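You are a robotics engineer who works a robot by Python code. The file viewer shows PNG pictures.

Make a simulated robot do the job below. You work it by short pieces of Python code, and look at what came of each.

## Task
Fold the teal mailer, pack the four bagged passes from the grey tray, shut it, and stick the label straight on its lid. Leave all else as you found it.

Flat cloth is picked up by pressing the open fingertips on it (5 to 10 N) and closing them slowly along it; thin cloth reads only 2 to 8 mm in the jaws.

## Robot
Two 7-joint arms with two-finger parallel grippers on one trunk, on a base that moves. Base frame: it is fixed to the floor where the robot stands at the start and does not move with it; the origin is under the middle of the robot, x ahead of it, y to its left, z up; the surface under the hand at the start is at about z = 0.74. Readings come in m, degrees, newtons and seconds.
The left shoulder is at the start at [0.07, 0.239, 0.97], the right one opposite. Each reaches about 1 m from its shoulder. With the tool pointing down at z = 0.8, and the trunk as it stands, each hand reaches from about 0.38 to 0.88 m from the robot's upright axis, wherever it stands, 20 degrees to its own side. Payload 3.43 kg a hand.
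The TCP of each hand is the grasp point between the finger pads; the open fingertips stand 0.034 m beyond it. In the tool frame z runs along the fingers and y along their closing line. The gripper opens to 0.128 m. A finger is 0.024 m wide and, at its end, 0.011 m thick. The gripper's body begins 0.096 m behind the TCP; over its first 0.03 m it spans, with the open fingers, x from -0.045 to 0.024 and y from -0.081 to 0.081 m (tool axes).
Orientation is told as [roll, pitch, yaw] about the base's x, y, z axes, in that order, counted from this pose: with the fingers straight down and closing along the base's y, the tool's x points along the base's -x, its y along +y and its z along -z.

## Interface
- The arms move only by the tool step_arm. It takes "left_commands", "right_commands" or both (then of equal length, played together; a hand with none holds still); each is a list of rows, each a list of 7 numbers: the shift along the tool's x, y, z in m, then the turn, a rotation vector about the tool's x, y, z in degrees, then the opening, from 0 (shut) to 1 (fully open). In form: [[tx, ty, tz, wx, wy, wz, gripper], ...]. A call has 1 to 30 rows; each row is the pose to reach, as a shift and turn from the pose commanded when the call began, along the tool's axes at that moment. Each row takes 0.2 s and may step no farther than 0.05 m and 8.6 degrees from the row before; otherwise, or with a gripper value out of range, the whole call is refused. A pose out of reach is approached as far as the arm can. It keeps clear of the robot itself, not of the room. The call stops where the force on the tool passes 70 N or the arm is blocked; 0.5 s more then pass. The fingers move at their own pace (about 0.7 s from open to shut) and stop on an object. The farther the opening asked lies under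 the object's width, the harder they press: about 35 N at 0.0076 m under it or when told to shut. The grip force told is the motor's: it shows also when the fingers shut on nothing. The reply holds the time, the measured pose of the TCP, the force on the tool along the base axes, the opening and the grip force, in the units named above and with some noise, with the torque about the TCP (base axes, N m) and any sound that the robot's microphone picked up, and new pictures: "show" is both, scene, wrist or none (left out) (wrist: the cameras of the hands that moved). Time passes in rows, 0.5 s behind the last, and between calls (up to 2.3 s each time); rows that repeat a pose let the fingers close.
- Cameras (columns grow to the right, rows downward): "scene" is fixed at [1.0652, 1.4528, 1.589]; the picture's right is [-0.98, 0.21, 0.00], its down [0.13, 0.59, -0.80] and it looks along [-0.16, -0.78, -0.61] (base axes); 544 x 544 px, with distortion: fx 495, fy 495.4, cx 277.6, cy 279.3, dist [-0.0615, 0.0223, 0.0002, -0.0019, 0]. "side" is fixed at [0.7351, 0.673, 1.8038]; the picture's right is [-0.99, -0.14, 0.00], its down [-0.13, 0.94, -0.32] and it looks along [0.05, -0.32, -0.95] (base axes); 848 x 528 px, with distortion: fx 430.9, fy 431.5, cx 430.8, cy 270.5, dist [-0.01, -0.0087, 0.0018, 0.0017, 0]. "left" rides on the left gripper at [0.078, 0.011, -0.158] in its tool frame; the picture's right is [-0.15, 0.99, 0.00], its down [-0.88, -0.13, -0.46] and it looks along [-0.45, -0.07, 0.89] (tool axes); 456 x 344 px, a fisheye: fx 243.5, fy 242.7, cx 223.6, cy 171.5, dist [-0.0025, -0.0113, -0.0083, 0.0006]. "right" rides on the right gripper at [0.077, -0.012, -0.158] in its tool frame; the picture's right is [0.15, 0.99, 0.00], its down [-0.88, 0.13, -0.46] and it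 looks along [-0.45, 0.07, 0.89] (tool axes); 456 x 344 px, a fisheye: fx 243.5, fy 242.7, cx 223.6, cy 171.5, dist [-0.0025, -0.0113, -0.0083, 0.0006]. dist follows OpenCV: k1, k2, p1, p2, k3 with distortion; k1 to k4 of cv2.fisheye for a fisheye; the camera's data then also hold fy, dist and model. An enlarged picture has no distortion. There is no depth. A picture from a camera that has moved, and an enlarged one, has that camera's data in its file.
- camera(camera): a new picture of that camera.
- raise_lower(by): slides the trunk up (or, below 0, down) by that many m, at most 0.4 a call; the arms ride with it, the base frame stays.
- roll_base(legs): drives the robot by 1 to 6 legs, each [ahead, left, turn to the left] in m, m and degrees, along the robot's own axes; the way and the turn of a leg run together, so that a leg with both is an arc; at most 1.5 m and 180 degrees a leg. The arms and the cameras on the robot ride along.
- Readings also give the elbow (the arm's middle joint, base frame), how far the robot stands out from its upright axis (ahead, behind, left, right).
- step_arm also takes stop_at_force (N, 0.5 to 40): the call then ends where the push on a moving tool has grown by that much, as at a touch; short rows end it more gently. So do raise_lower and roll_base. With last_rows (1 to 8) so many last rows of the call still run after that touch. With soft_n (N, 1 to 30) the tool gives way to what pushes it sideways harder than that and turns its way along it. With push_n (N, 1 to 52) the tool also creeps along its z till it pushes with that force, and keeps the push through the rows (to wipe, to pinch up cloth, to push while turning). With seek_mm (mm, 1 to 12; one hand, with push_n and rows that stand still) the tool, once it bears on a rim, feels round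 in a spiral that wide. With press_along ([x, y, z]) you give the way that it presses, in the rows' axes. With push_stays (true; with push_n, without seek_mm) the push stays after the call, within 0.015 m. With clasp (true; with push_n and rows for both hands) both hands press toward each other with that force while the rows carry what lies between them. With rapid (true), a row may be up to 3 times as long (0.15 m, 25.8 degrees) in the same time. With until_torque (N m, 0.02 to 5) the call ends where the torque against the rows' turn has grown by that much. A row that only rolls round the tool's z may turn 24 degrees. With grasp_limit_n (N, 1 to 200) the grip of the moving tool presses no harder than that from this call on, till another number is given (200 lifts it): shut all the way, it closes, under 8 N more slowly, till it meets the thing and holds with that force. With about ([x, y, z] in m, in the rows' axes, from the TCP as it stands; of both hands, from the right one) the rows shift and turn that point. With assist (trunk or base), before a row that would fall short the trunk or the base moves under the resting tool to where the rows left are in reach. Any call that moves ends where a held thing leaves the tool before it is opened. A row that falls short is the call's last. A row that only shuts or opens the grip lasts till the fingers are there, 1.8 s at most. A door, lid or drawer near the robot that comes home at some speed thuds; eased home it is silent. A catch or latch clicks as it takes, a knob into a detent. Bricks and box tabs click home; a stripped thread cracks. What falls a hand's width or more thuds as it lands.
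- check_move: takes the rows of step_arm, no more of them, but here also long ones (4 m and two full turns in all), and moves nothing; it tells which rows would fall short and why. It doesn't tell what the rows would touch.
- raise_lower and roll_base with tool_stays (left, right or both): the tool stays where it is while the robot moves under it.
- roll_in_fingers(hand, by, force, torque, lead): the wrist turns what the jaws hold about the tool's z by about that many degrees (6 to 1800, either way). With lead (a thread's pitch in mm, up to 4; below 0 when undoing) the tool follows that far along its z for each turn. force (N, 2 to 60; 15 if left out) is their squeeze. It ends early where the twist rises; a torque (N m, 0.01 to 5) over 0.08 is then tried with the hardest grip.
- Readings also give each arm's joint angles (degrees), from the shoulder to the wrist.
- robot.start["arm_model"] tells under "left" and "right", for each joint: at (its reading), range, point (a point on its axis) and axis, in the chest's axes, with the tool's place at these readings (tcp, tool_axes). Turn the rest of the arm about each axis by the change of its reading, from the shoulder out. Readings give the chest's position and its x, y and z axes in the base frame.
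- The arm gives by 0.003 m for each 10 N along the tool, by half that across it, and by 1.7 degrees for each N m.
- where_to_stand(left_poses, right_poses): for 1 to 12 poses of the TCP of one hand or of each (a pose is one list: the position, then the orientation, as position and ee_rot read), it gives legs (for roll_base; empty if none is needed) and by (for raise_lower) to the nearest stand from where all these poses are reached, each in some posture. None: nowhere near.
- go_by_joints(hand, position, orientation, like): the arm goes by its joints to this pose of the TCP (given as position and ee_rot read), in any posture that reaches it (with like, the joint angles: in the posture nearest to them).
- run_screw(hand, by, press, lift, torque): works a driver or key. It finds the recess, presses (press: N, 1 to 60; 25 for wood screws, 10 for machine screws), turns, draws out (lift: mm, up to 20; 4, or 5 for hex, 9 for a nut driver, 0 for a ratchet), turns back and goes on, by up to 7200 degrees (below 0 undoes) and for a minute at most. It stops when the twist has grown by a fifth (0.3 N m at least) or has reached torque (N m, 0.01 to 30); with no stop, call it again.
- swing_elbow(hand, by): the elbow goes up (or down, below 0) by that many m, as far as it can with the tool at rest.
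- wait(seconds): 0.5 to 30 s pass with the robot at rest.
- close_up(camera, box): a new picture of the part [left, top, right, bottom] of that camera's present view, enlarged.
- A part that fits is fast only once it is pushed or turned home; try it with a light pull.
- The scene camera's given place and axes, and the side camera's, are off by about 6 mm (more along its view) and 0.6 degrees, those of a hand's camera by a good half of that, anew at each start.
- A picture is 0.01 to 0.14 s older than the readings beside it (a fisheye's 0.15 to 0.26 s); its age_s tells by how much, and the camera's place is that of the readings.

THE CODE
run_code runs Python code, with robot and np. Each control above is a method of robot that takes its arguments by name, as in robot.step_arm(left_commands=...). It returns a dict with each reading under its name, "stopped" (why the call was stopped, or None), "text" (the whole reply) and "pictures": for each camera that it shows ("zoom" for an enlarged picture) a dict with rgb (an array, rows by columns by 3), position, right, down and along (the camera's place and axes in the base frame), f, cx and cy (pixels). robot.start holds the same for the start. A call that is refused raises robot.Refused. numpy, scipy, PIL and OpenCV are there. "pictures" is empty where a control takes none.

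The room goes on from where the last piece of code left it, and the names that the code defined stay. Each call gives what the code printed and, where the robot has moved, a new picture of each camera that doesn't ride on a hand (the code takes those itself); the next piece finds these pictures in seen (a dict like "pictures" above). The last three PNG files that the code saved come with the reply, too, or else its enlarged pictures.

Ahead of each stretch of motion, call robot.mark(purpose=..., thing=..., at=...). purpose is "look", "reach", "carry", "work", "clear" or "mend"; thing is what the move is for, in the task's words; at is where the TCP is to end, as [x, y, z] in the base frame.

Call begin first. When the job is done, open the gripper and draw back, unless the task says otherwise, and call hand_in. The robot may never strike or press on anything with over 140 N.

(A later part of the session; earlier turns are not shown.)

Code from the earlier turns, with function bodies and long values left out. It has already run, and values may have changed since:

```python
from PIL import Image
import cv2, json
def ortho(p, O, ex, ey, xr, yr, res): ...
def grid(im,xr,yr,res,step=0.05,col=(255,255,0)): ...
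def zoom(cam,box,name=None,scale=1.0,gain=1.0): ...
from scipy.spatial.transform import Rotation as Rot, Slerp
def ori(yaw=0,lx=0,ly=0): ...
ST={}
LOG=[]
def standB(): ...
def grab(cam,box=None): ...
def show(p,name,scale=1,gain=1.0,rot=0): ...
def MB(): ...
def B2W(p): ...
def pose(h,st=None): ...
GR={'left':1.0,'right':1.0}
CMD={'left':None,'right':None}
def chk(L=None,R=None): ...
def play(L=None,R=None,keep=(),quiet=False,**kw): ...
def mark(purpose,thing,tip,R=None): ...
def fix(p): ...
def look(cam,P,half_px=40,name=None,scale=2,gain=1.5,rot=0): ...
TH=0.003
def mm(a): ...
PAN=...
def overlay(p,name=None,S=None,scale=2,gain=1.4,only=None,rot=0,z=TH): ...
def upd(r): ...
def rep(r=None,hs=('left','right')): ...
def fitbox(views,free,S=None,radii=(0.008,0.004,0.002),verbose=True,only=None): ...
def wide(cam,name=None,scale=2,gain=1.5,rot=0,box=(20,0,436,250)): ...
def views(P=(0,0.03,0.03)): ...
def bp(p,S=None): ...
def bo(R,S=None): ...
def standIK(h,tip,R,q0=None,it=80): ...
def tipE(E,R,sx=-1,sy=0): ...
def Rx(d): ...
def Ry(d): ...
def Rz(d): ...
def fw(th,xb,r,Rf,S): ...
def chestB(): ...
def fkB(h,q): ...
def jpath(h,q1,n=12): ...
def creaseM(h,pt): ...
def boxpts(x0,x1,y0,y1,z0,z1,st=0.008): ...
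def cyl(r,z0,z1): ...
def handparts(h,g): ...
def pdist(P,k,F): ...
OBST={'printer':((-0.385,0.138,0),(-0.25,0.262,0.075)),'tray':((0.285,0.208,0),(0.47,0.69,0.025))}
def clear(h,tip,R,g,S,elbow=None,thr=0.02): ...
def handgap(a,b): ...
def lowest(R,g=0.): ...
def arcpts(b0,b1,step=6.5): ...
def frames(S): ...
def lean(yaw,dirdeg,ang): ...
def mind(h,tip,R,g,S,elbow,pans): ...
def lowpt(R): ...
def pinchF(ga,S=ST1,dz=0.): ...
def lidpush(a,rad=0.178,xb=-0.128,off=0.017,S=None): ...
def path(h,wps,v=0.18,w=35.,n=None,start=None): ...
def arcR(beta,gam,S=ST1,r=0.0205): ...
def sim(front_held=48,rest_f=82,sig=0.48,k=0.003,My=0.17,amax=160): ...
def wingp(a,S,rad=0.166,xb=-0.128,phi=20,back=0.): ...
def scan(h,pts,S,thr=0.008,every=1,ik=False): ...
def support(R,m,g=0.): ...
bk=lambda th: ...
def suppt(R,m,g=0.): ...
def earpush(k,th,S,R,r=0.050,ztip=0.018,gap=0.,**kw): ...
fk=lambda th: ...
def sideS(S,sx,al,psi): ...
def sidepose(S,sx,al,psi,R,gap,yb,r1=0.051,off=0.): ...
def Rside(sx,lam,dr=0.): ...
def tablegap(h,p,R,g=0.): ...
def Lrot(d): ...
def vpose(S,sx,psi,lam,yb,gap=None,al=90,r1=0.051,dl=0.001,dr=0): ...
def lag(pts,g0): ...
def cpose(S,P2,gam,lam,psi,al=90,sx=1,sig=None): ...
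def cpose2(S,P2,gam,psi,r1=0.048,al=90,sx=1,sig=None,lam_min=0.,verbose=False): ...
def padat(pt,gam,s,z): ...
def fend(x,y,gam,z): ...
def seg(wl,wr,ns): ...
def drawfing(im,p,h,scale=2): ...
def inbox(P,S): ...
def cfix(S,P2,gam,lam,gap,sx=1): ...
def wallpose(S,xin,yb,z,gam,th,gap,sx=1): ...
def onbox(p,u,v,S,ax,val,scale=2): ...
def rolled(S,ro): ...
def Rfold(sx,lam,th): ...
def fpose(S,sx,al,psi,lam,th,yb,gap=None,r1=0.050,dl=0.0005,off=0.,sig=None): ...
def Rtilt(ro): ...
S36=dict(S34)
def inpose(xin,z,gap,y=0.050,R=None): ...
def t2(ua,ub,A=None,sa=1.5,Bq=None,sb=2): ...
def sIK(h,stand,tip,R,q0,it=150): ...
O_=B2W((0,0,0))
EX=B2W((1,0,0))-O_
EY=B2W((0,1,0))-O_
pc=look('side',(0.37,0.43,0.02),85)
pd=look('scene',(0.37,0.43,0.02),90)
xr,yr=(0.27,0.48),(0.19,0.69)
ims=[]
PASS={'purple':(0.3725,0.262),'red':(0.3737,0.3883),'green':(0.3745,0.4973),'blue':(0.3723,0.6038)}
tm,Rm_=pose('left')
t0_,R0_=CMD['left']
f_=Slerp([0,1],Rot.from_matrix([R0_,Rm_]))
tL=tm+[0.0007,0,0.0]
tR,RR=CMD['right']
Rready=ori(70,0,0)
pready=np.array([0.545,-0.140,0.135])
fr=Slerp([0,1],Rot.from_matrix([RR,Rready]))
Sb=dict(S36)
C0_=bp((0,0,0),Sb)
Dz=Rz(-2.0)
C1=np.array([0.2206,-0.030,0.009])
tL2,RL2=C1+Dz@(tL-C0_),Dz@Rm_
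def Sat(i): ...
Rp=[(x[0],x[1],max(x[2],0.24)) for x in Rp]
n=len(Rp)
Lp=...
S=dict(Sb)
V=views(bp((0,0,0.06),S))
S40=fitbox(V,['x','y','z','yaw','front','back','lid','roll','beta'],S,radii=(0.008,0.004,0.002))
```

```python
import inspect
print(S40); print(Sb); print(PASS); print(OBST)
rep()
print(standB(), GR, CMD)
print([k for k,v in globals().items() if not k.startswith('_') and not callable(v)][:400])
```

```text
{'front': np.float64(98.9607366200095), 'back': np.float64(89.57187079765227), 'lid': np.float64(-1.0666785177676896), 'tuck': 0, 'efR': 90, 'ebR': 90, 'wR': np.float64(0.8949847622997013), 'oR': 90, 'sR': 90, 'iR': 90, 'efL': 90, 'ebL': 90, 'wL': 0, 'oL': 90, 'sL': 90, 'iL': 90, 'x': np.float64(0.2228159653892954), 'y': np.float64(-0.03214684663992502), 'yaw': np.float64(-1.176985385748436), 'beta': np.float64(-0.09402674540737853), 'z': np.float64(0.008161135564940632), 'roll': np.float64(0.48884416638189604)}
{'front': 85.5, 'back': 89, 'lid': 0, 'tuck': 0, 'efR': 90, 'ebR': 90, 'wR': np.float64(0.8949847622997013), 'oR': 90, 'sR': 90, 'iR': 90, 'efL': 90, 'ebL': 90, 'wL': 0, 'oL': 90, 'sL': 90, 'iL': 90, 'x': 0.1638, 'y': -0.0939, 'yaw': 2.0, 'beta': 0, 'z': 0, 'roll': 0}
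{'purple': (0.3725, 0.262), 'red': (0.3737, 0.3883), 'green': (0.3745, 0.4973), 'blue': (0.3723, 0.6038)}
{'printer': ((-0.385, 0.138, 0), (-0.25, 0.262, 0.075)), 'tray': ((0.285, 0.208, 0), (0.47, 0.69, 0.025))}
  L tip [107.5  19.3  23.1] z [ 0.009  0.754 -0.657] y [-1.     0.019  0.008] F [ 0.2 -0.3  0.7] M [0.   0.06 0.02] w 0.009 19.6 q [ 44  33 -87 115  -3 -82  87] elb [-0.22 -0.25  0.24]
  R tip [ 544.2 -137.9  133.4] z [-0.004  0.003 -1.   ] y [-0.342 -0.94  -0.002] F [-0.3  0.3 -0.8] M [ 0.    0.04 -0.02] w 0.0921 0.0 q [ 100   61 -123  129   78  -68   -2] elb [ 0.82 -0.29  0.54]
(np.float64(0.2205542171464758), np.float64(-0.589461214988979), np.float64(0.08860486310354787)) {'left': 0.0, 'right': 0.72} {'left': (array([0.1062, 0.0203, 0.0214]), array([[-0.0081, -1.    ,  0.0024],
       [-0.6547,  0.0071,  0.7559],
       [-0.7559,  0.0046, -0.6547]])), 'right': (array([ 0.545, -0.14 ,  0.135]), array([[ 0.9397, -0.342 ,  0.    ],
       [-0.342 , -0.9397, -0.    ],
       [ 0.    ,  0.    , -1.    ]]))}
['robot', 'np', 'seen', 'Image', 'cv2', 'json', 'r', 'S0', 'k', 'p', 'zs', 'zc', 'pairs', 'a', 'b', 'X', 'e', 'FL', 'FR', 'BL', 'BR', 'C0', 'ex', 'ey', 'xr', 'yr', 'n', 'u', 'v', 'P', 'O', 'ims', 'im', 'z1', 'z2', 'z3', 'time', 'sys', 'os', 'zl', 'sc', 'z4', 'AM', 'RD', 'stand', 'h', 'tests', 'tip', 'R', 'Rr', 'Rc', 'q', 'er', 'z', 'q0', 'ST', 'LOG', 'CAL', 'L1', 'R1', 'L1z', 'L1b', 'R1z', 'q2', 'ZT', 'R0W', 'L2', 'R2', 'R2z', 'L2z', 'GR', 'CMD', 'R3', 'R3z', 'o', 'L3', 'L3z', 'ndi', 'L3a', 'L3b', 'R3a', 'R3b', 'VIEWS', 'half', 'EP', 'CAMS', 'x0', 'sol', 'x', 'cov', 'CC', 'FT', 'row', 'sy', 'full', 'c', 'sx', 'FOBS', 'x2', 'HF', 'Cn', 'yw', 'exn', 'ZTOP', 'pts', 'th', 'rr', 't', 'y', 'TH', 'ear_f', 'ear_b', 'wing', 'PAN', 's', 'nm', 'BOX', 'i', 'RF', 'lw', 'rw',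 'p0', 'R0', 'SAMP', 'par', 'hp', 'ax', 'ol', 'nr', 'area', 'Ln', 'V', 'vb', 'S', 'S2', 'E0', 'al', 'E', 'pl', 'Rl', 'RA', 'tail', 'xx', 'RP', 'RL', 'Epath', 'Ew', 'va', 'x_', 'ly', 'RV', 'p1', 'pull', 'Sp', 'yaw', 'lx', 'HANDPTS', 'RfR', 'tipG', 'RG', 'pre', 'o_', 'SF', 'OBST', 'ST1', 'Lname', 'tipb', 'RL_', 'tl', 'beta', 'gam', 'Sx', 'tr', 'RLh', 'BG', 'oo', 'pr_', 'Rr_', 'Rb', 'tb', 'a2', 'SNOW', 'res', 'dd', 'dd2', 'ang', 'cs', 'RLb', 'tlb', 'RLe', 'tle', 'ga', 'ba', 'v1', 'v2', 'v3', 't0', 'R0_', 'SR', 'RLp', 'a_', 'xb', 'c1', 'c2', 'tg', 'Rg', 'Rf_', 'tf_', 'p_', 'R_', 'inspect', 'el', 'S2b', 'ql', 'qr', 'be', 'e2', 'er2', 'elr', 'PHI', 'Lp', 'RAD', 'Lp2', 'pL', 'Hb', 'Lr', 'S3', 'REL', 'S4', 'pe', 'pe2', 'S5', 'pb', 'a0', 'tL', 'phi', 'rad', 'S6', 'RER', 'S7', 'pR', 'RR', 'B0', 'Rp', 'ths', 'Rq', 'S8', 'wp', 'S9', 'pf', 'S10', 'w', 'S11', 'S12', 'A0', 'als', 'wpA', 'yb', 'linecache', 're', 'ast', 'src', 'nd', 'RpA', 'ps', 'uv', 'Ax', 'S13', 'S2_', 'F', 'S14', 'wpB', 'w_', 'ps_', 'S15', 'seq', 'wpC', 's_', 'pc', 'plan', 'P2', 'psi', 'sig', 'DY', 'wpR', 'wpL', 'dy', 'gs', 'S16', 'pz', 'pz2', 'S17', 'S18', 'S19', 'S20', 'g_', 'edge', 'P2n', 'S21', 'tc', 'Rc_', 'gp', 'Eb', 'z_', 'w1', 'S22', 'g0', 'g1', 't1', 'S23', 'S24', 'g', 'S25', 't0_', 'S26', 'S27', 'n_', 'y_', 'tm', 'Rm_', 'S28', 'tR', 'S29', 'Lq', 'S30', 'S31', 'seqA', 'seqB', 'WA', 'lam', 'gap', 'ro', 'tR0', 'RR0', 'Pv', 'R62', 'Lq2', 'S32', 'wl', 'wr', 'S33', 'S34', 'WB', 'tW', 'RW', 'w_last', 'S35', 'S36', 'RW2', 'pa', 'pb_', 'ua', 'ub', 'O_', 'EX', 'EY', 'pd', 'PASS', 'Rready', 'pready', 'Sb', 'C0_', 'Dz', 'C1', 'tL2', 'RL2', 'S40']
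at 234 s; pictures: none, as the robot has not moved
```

```python
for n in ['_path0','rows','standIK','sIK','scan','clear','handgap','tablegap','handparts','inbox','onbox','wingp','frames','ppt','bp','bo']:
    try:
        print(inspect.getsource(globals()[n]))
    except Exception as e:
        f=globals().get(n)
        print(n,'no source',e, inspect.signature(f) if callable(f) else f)
for k,v in PAN.items(): print(k,v[0],np.round(np.array(v[1])*1000,1),v[2])
print(TH)
```

```text
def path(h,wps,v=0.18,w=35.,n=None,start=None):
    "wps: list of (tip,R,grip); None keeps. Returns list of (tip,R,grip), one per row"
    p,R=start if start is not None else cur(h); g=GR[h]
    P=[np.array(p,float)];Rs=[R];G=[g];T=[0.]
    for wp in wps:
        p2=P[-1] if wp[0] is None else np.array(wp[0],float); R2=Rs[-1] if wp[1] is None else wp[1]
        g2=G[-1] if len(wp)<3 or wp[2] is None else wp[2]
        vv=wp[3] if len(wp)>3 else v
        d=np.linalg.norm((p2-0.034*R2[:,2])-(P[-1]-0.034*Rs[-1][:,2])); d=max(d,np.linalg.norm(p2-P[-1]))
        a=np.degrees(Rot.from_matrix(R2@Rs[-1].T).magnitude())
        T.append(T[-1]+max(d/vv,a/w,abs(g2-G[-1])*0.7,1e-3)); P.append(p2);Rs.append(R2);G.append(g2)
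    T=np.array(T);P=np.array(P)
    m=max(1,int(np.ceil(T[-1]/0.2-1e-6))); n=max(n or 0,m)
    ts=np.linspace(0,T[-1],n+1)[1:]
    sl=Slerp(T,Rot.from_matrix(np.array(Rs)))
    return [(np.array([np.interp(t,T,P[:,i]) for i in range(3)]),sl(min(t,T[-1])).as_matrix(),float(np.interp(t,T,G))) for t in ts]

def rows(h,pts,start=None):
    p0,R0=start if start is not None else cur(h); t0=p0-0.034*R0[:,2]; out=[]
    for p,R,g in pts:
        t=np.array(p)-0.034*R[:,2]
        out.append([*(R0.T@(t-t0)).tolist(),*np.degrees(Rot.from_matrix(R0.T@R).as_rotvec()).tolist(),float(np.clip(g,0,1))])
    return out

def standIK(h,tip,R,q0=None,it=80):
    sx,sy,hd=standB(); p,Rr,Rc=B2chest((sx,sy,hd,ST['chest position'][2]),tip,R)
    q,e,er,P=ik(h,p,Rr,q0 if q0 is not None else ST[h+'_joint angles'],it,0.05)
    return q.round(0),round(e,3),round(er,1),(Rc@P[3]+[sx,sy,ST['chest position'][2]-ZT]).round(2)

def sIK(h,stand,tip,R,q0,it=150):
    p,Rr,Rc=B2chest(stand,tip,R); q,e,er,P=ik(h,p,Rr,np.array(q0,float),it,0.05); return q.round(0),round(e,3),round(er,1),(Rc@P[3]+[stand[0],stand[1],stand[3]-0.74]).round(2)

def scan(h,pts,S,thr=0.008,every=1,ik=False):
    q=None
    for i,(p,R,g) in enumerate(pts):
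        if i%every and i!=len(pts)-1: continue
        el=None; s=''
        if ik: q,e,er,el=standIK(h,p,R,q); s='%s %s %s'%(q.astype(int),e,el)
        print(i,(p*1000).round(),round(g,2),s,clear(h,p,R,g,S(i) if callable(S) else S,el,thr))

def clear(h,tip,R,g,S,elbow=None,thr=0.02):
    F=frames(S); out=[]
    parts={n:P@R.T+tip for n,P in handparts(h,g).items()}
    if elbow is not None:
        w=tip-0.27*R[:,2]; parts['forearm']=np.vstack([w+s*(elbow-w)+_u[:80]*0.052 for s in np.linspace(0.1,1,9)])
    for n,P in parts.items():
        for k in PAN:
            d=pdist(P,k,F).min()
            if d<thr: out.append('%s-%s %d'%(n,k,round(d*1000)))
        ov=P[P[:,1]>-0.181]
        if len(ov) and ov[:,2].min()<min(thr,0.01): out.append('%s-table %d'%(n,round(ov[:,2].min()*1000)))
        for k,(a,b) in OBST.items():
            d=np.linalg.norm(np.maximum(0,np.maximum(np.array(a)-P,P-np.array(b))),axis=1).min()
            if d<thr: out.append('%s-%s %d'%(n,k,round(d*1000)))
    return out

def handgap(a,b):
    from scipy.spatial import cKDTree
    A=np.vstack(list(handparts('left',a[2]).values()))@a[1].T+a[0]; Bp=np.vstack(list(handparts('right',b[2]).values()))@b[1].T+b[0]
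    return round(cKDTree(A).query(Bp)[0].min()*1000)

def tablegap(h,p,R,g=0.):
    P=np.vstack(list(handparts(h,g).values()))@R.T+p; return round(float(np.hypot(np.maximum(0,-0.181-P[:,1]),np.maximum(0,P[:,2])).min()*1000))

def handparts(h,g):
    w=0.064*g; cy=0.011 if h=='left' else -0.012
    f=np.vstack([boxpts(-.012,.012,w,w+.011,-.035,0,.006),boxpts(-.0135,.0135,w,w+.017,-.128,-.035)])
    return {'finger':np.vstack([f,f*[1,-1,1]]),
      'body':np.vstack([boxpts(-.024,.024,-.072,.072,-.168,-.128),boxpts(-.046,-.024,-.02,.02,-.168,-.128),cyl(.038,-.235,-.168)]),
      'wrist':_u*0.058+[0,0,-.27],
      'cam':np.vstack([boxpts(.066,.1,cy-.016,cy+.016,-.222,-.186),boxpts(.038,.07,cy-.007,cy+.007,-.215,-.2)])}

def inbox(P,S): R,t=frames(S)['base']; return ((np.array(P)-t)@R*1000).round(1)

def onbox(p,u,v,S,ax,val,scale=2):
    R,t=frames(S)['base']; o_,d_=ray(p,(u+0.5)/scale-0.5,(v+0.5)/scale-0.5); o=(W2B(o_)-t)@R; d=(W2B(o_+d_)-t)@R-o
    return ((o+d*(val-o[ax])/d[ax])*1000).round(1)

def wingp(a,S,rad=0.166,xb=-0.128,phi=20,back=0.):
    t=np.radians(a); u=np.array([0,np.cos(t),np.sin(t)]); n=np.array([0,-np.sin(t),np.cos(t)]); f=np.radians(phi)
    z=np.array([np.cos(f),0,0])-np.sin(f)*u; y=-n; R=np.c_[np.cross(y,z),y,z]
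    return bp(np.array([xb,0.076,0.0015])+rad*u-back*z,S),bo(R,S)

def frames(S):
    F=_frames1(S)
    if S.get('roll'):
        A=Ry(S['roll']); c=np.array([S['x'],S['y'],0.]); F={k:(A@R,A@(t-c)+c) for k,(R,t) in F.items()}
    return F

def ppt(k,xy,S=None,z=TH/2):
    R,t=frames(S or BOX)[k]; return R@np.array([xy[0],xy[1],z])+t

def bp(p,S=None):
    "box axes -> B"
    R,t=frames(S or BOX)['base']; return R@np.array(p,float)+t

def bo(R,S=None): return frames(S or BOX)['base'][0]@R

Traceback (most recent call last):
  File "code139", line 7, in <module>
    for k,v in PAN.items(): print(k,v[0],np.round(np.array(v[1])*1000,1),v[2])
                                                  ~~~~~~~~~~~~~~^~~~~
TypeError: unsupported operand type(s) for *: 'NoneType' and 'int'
at 234 s; pictures: none, as the robot has not moved
```

```python
p=fix(grab('side')); show(p,'a.png',1.5,1.3)
p=fix(grab('scene')); show(p,'b.png',1.6,1.3)
p=fix(grab('right')); show(p,'c.png',2,1.3)
```

```text
at 234 s; pictures: a.png, b.png, c.png
```

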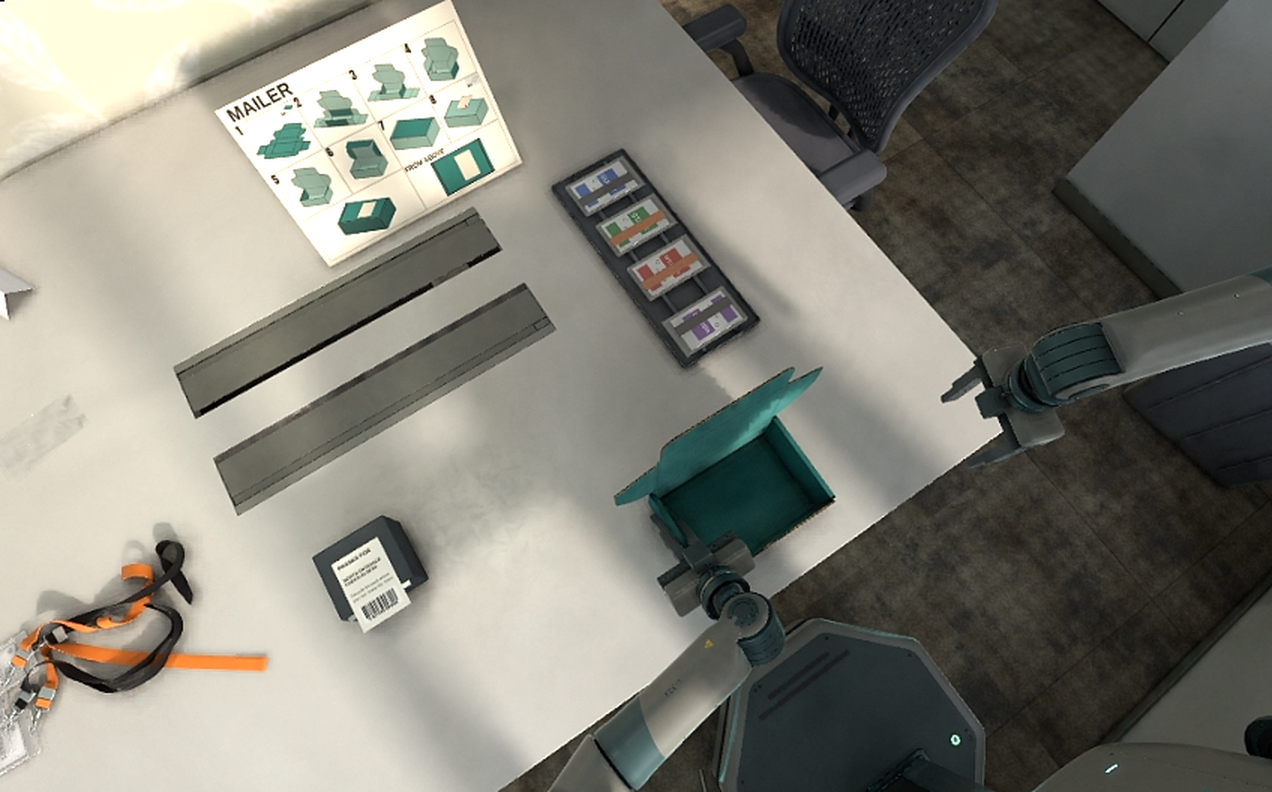

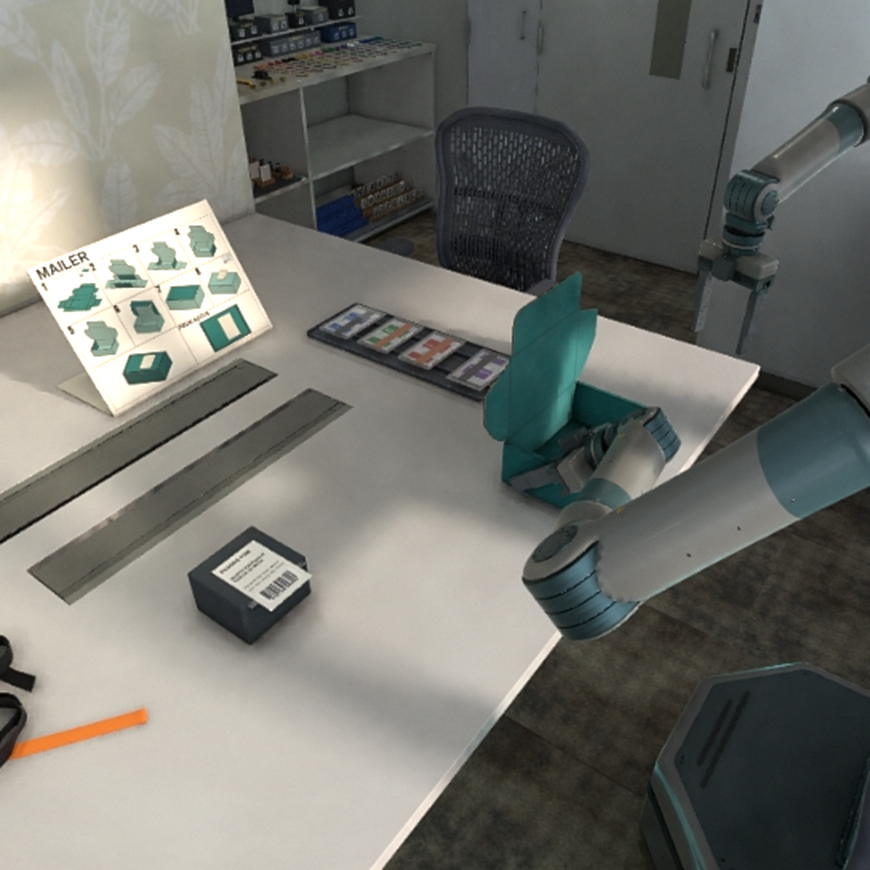

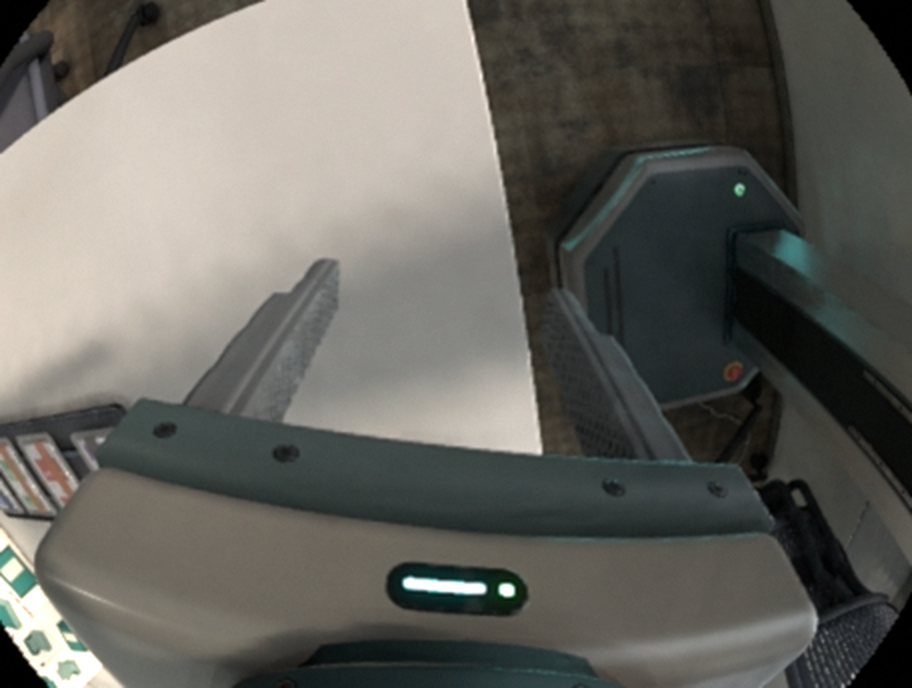

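```python
p=zoom('side',[140,0,360,180],'a.png',1.5,1.0)
print(p['rgb'].shape)
p=zoom('scene',[10,120,180,265],'b.png',1.8,1.0)
for k,v in PAN.items(): print(k,v[0],v[1],v[2])
print(TH)
```

```text
(527, 848, 3)
base None None None
front base (0, -0.076) (-1, 0)
back base (0, 0.076) (1, 0)
lid back (0, 0.1545) (1, 0)
tuck lid (0, 0.3035) (1, 0)
efR front (0.114, 0) (0, -1)
ebR back (0.114, 0) (0, -1)
wR lid (0.1065, 0) (0, -1)
oR base (0.1175, 0) (0, -1)
sR oR (0.1955, 0) (0, -1)
iR sR (0.2015, 0) (0, -1)
efL front (-0.114, 0) (0, 1)
ebL back (-0.114, 0) (0, 1)
wL lid (-0.1065, 0) (0, 1)
oL base (-0.1175, 0) (0, 1)
sL oL (-0.1955, 0) (0, 1)
iL sL (-0.2015, 0) (0, 1)
0.003
at 234 s; pictures: a.png, b.png
```

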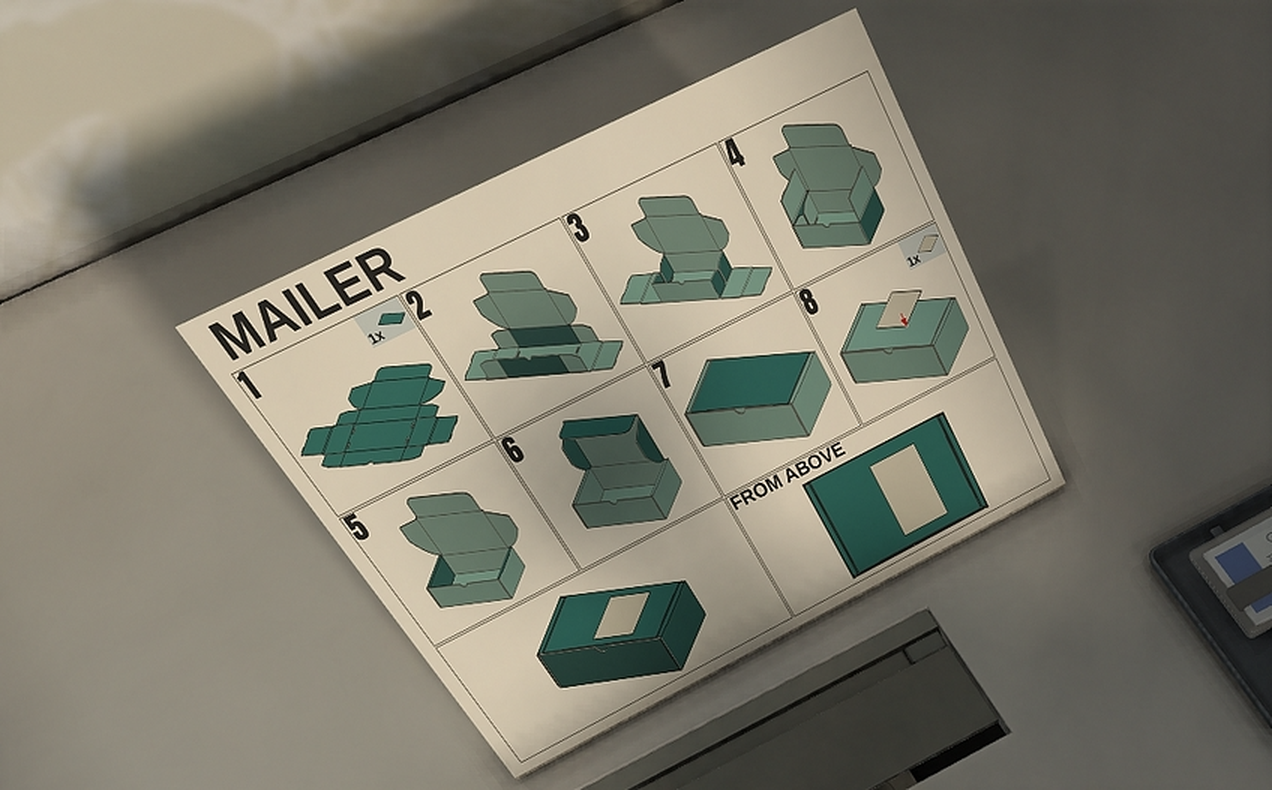

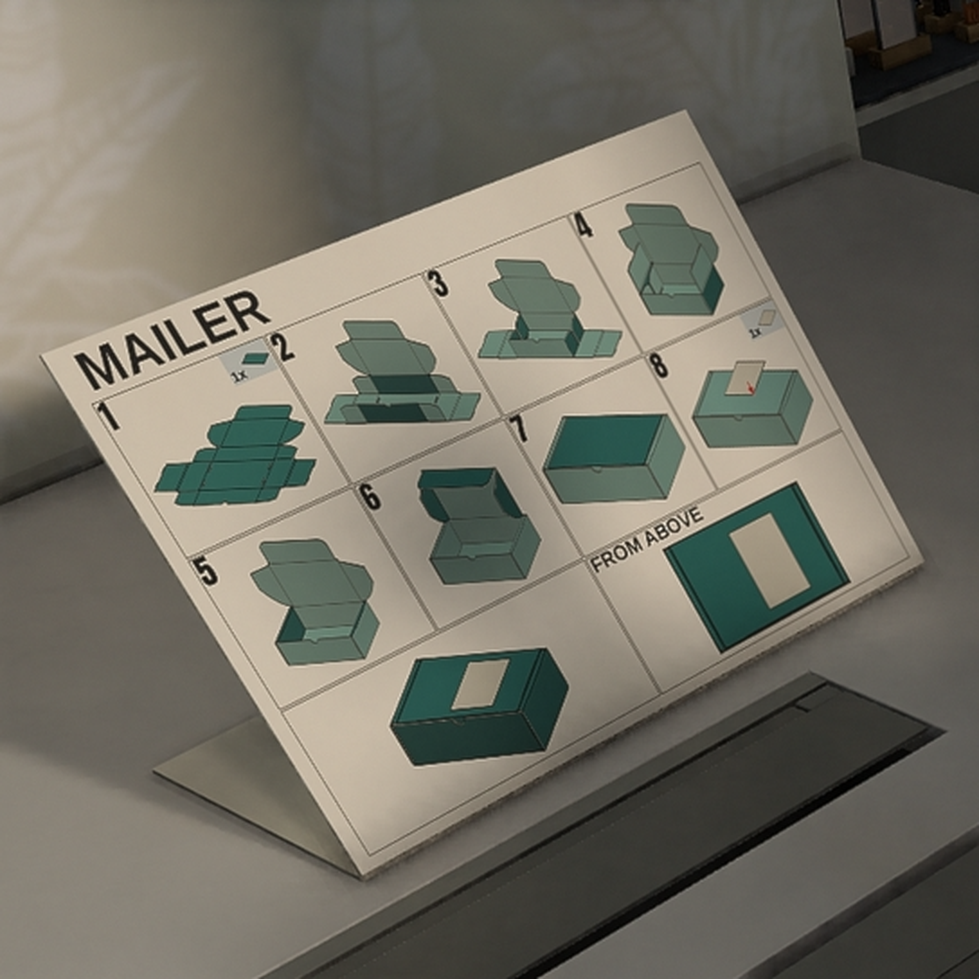

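```python
sx,sy,hd=standB(); tL,RLn=pose('left')
A=Rz(20); c0=np.array([sx,sy,0]); c1=c0+np.array([0,0.323,0])
tend=A@(tL-c0)+c1; print(tend)
RELBOX=(RLn.T@(np.array([S40['x'],S40['y'],S40['z']])-tL), RLn.T@frames(S40)['base'][0])
mark('carry','teal mailer',tend,A@RLn)
r=upd(robot.roll_base(legs=[[0.32,-0.055,20]])); LOG.append(r['text'])
CMD['left']=CMD['right']=None
rep(r); print(standB(),ST['chest position'])
```

```text
[-0.0939  0.2669  0.0231]
t 236.9 stopped: None
  L tip [-93.2 269.9  20.3] z [-0.247  0.71  -0.66 ] y [-0.947 -0.32   0.009] F [ 0.3 -0.5 -0.4] M [-0.02  0.1  -0.02] w 0.009 20.0 q [ 44  33 -87 115  -3 -82  87] elb [-0.31 -0.1   0.24]
  R tip [372.8 271.6 133.7] z [-0.003  0.    -1.   ] y [-0.002 -1.    -0.   ] F [ 0.1 -0.1  0.4] M [-0.02  0.03  0.01] w 0.0921 0.0 q [ 100   61 -123  129   78  -68   -2] elb [0.68 0.22 0.54]
(np.float64(0.22183101165829303), np.float64(-0.26170510170384953), np.float64(19.988604863103546)) [0.469, 0.6377, 1.2511]
at 237 s; pictures: scene, side
```

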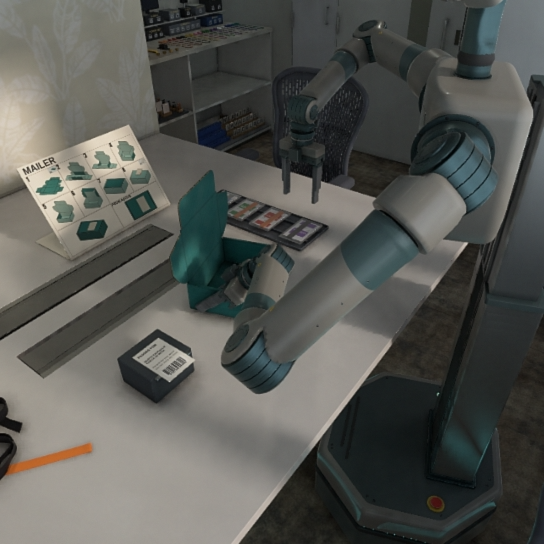

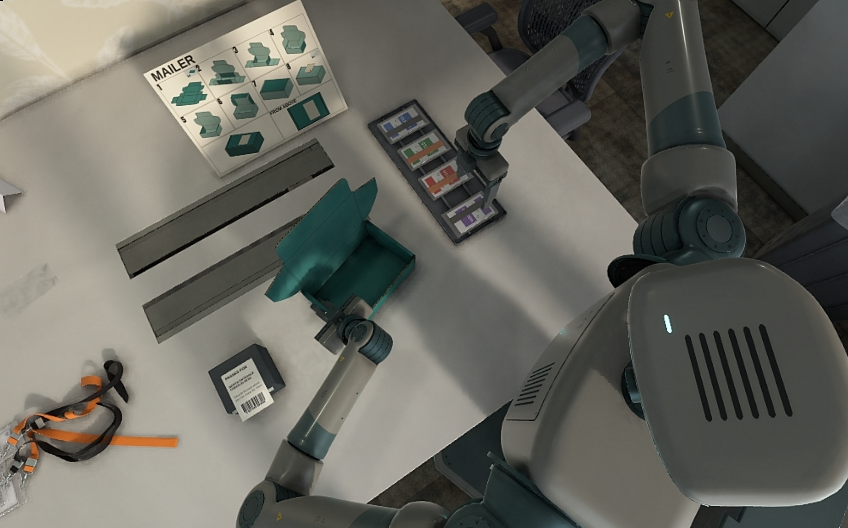

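```python
tL,RLn=pose('left'); c=tL+RLn@RELBOX[0]; Rb_=RLn@RELBOX[1]; print(c*1000,np.degrees(np.arctan2(Rb_[1,0],Rb_[0,0])))
S41=dict(S40); S41.update(x=c[0],y=c[1],z=c[2],yaw=np.degrees(np.arctan2(Rb_[1,0],Rb_[0,0])),front=85.5)
V=views((c[0],c[1],0.1))
S41=fitbox(V[:3],['x','y','z','yaw','roll','beta','back','lid'],S41,radii=(0.006,0.003,0.002))
overlay(V[0],'a.png',S41,1.5)
overlay(V[2],'b.png',S41,1.2)
show(V[3],'c.png',2,1.3)
```

```text
[ 32.7143 260.494    5.4061] 18.596394491213182
fit {'x': '33.9(0.2)', 'y': '258.3(0.1)', 'z': '6.4(0.2)', 'yaw': '18.6(0.0)', 'roll': '0.3(0.1)', 'beta': '-0.4(0.1)', 'back': '88.4(0.2)', 'lid': '-0.4(0.3)'} n 1036 med 0.83
at 237 s; pictures: a.png, b.png, c.png
```

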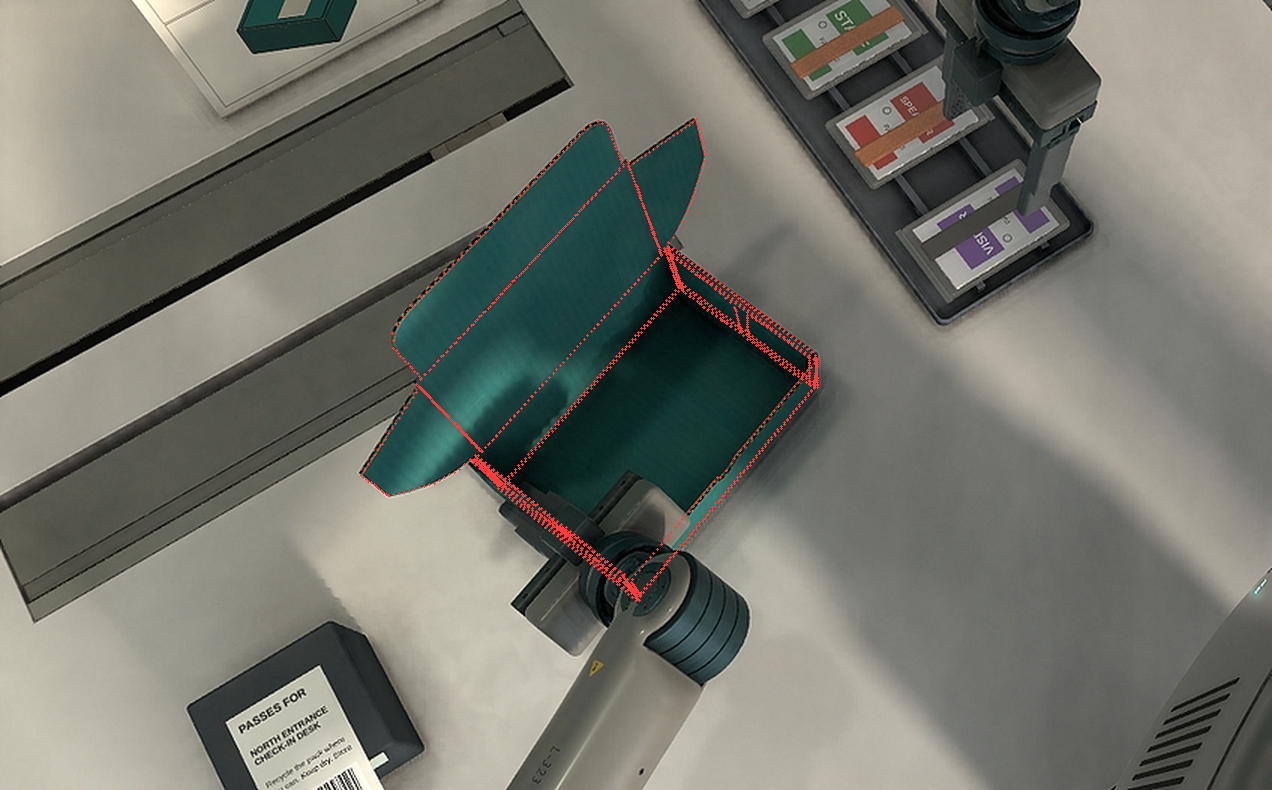

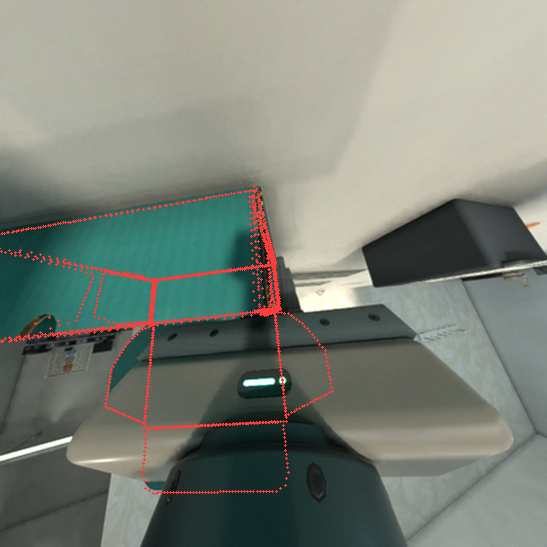

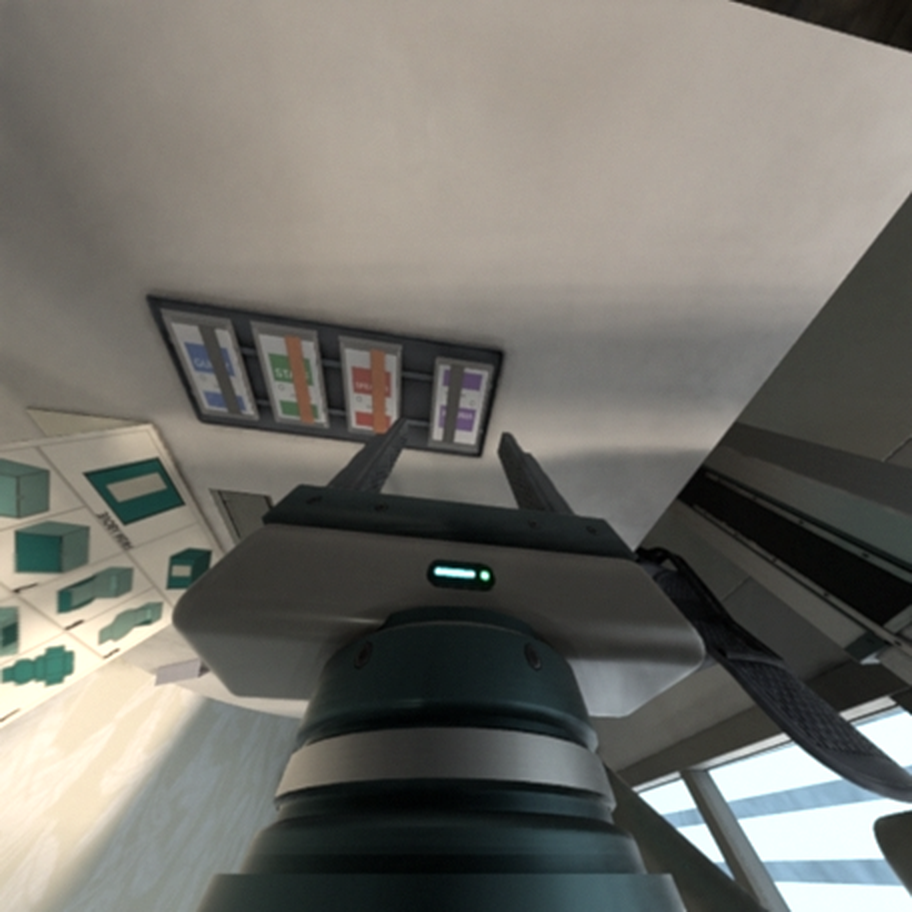

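```python
pr=look('right',(0.373,0.36,0.02),70)
xr=(0.27,0.48); yr=(0.19,0.68); res=0.0005
im=ortho(pr,B2W((0,0,0.022)),MB()[:,0],MB()[:,1],xr,yr,res)
ps=look('side',(0.373,0.43,0.02),90)
im2=ortho(ps,B2W((0,0,0.022)),MB()[:,0],MB()[:,1],xr,yr,res)
pc=look('scene',(0.373,0.43,0.02),65)
im3=ortho(pc,B2W((0,0,0.022)),MB()[:,0],MB()[:,1],xr,yr,res)
outs=[]
for I in (im,im2,im3):
    I=np.clip(I.astype(float)*1.3,0,255).astype(np.uint8).copy()
    for k,(x,y) in PASS.items():
        a=(int(round((x-0.064-xr[0])/res)),int(round((yr[1]-y-0.04025)/res))); b=(int(round((x+0.064-xr[0])/res)),int(round((yr[1]-y+0.04025)/res)))
        cv2.rectangle(I,a,b,(255,255,0),1)
    outs.append(grid(I,xr,yr,res))
Image.fromarray(np.hstack(outs)).save('a.png')
```

```text
at 237 s; pictures: a.png
```

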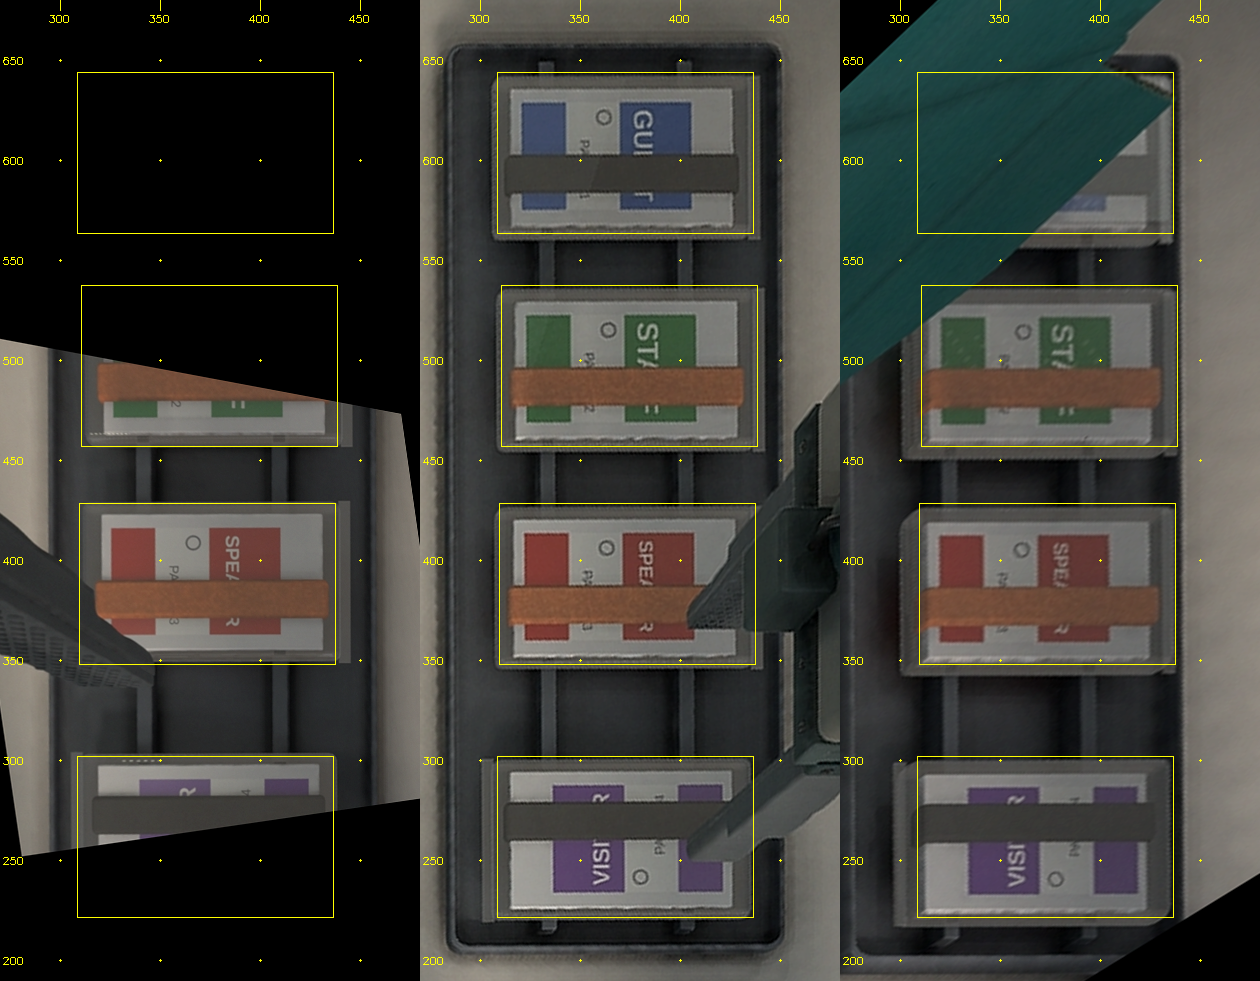

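```python
pr=look('right',(0.373,0.41,0.02),100)
im=ortho(pr,B2W((0,0,0.022)),MB()[:,0],MB()[:,1],xr,yr,res)
I=np.clip(im.astype(float)*1.5,0,255).astype(np.uint8).copy()
for k,(x,y) in PASS.items():
    a=(int(round((x-0.064-xr[0])/res)),int(round((yr[1]-y-0.04025)/res))); b=(int(round((x+0.064-xr[0])/res)),int(round((yr[1]-y+0.04025)/res)))
    cv2.rectangle(I,a,b,(255,255,0),1)
I=grid(I,xr,yr,res)
Image.fromarray(I).resize((I.shape[1]*3//2,I.shape[0]*3//2),Image.LANCZOS).rotate(90,expand=True).save('a.png')
pz=look('right',(0.373,0.262,0.02),45,'b.png',2,1.5)
```

```text
at 237 s; pictures: a.png, b.png
```

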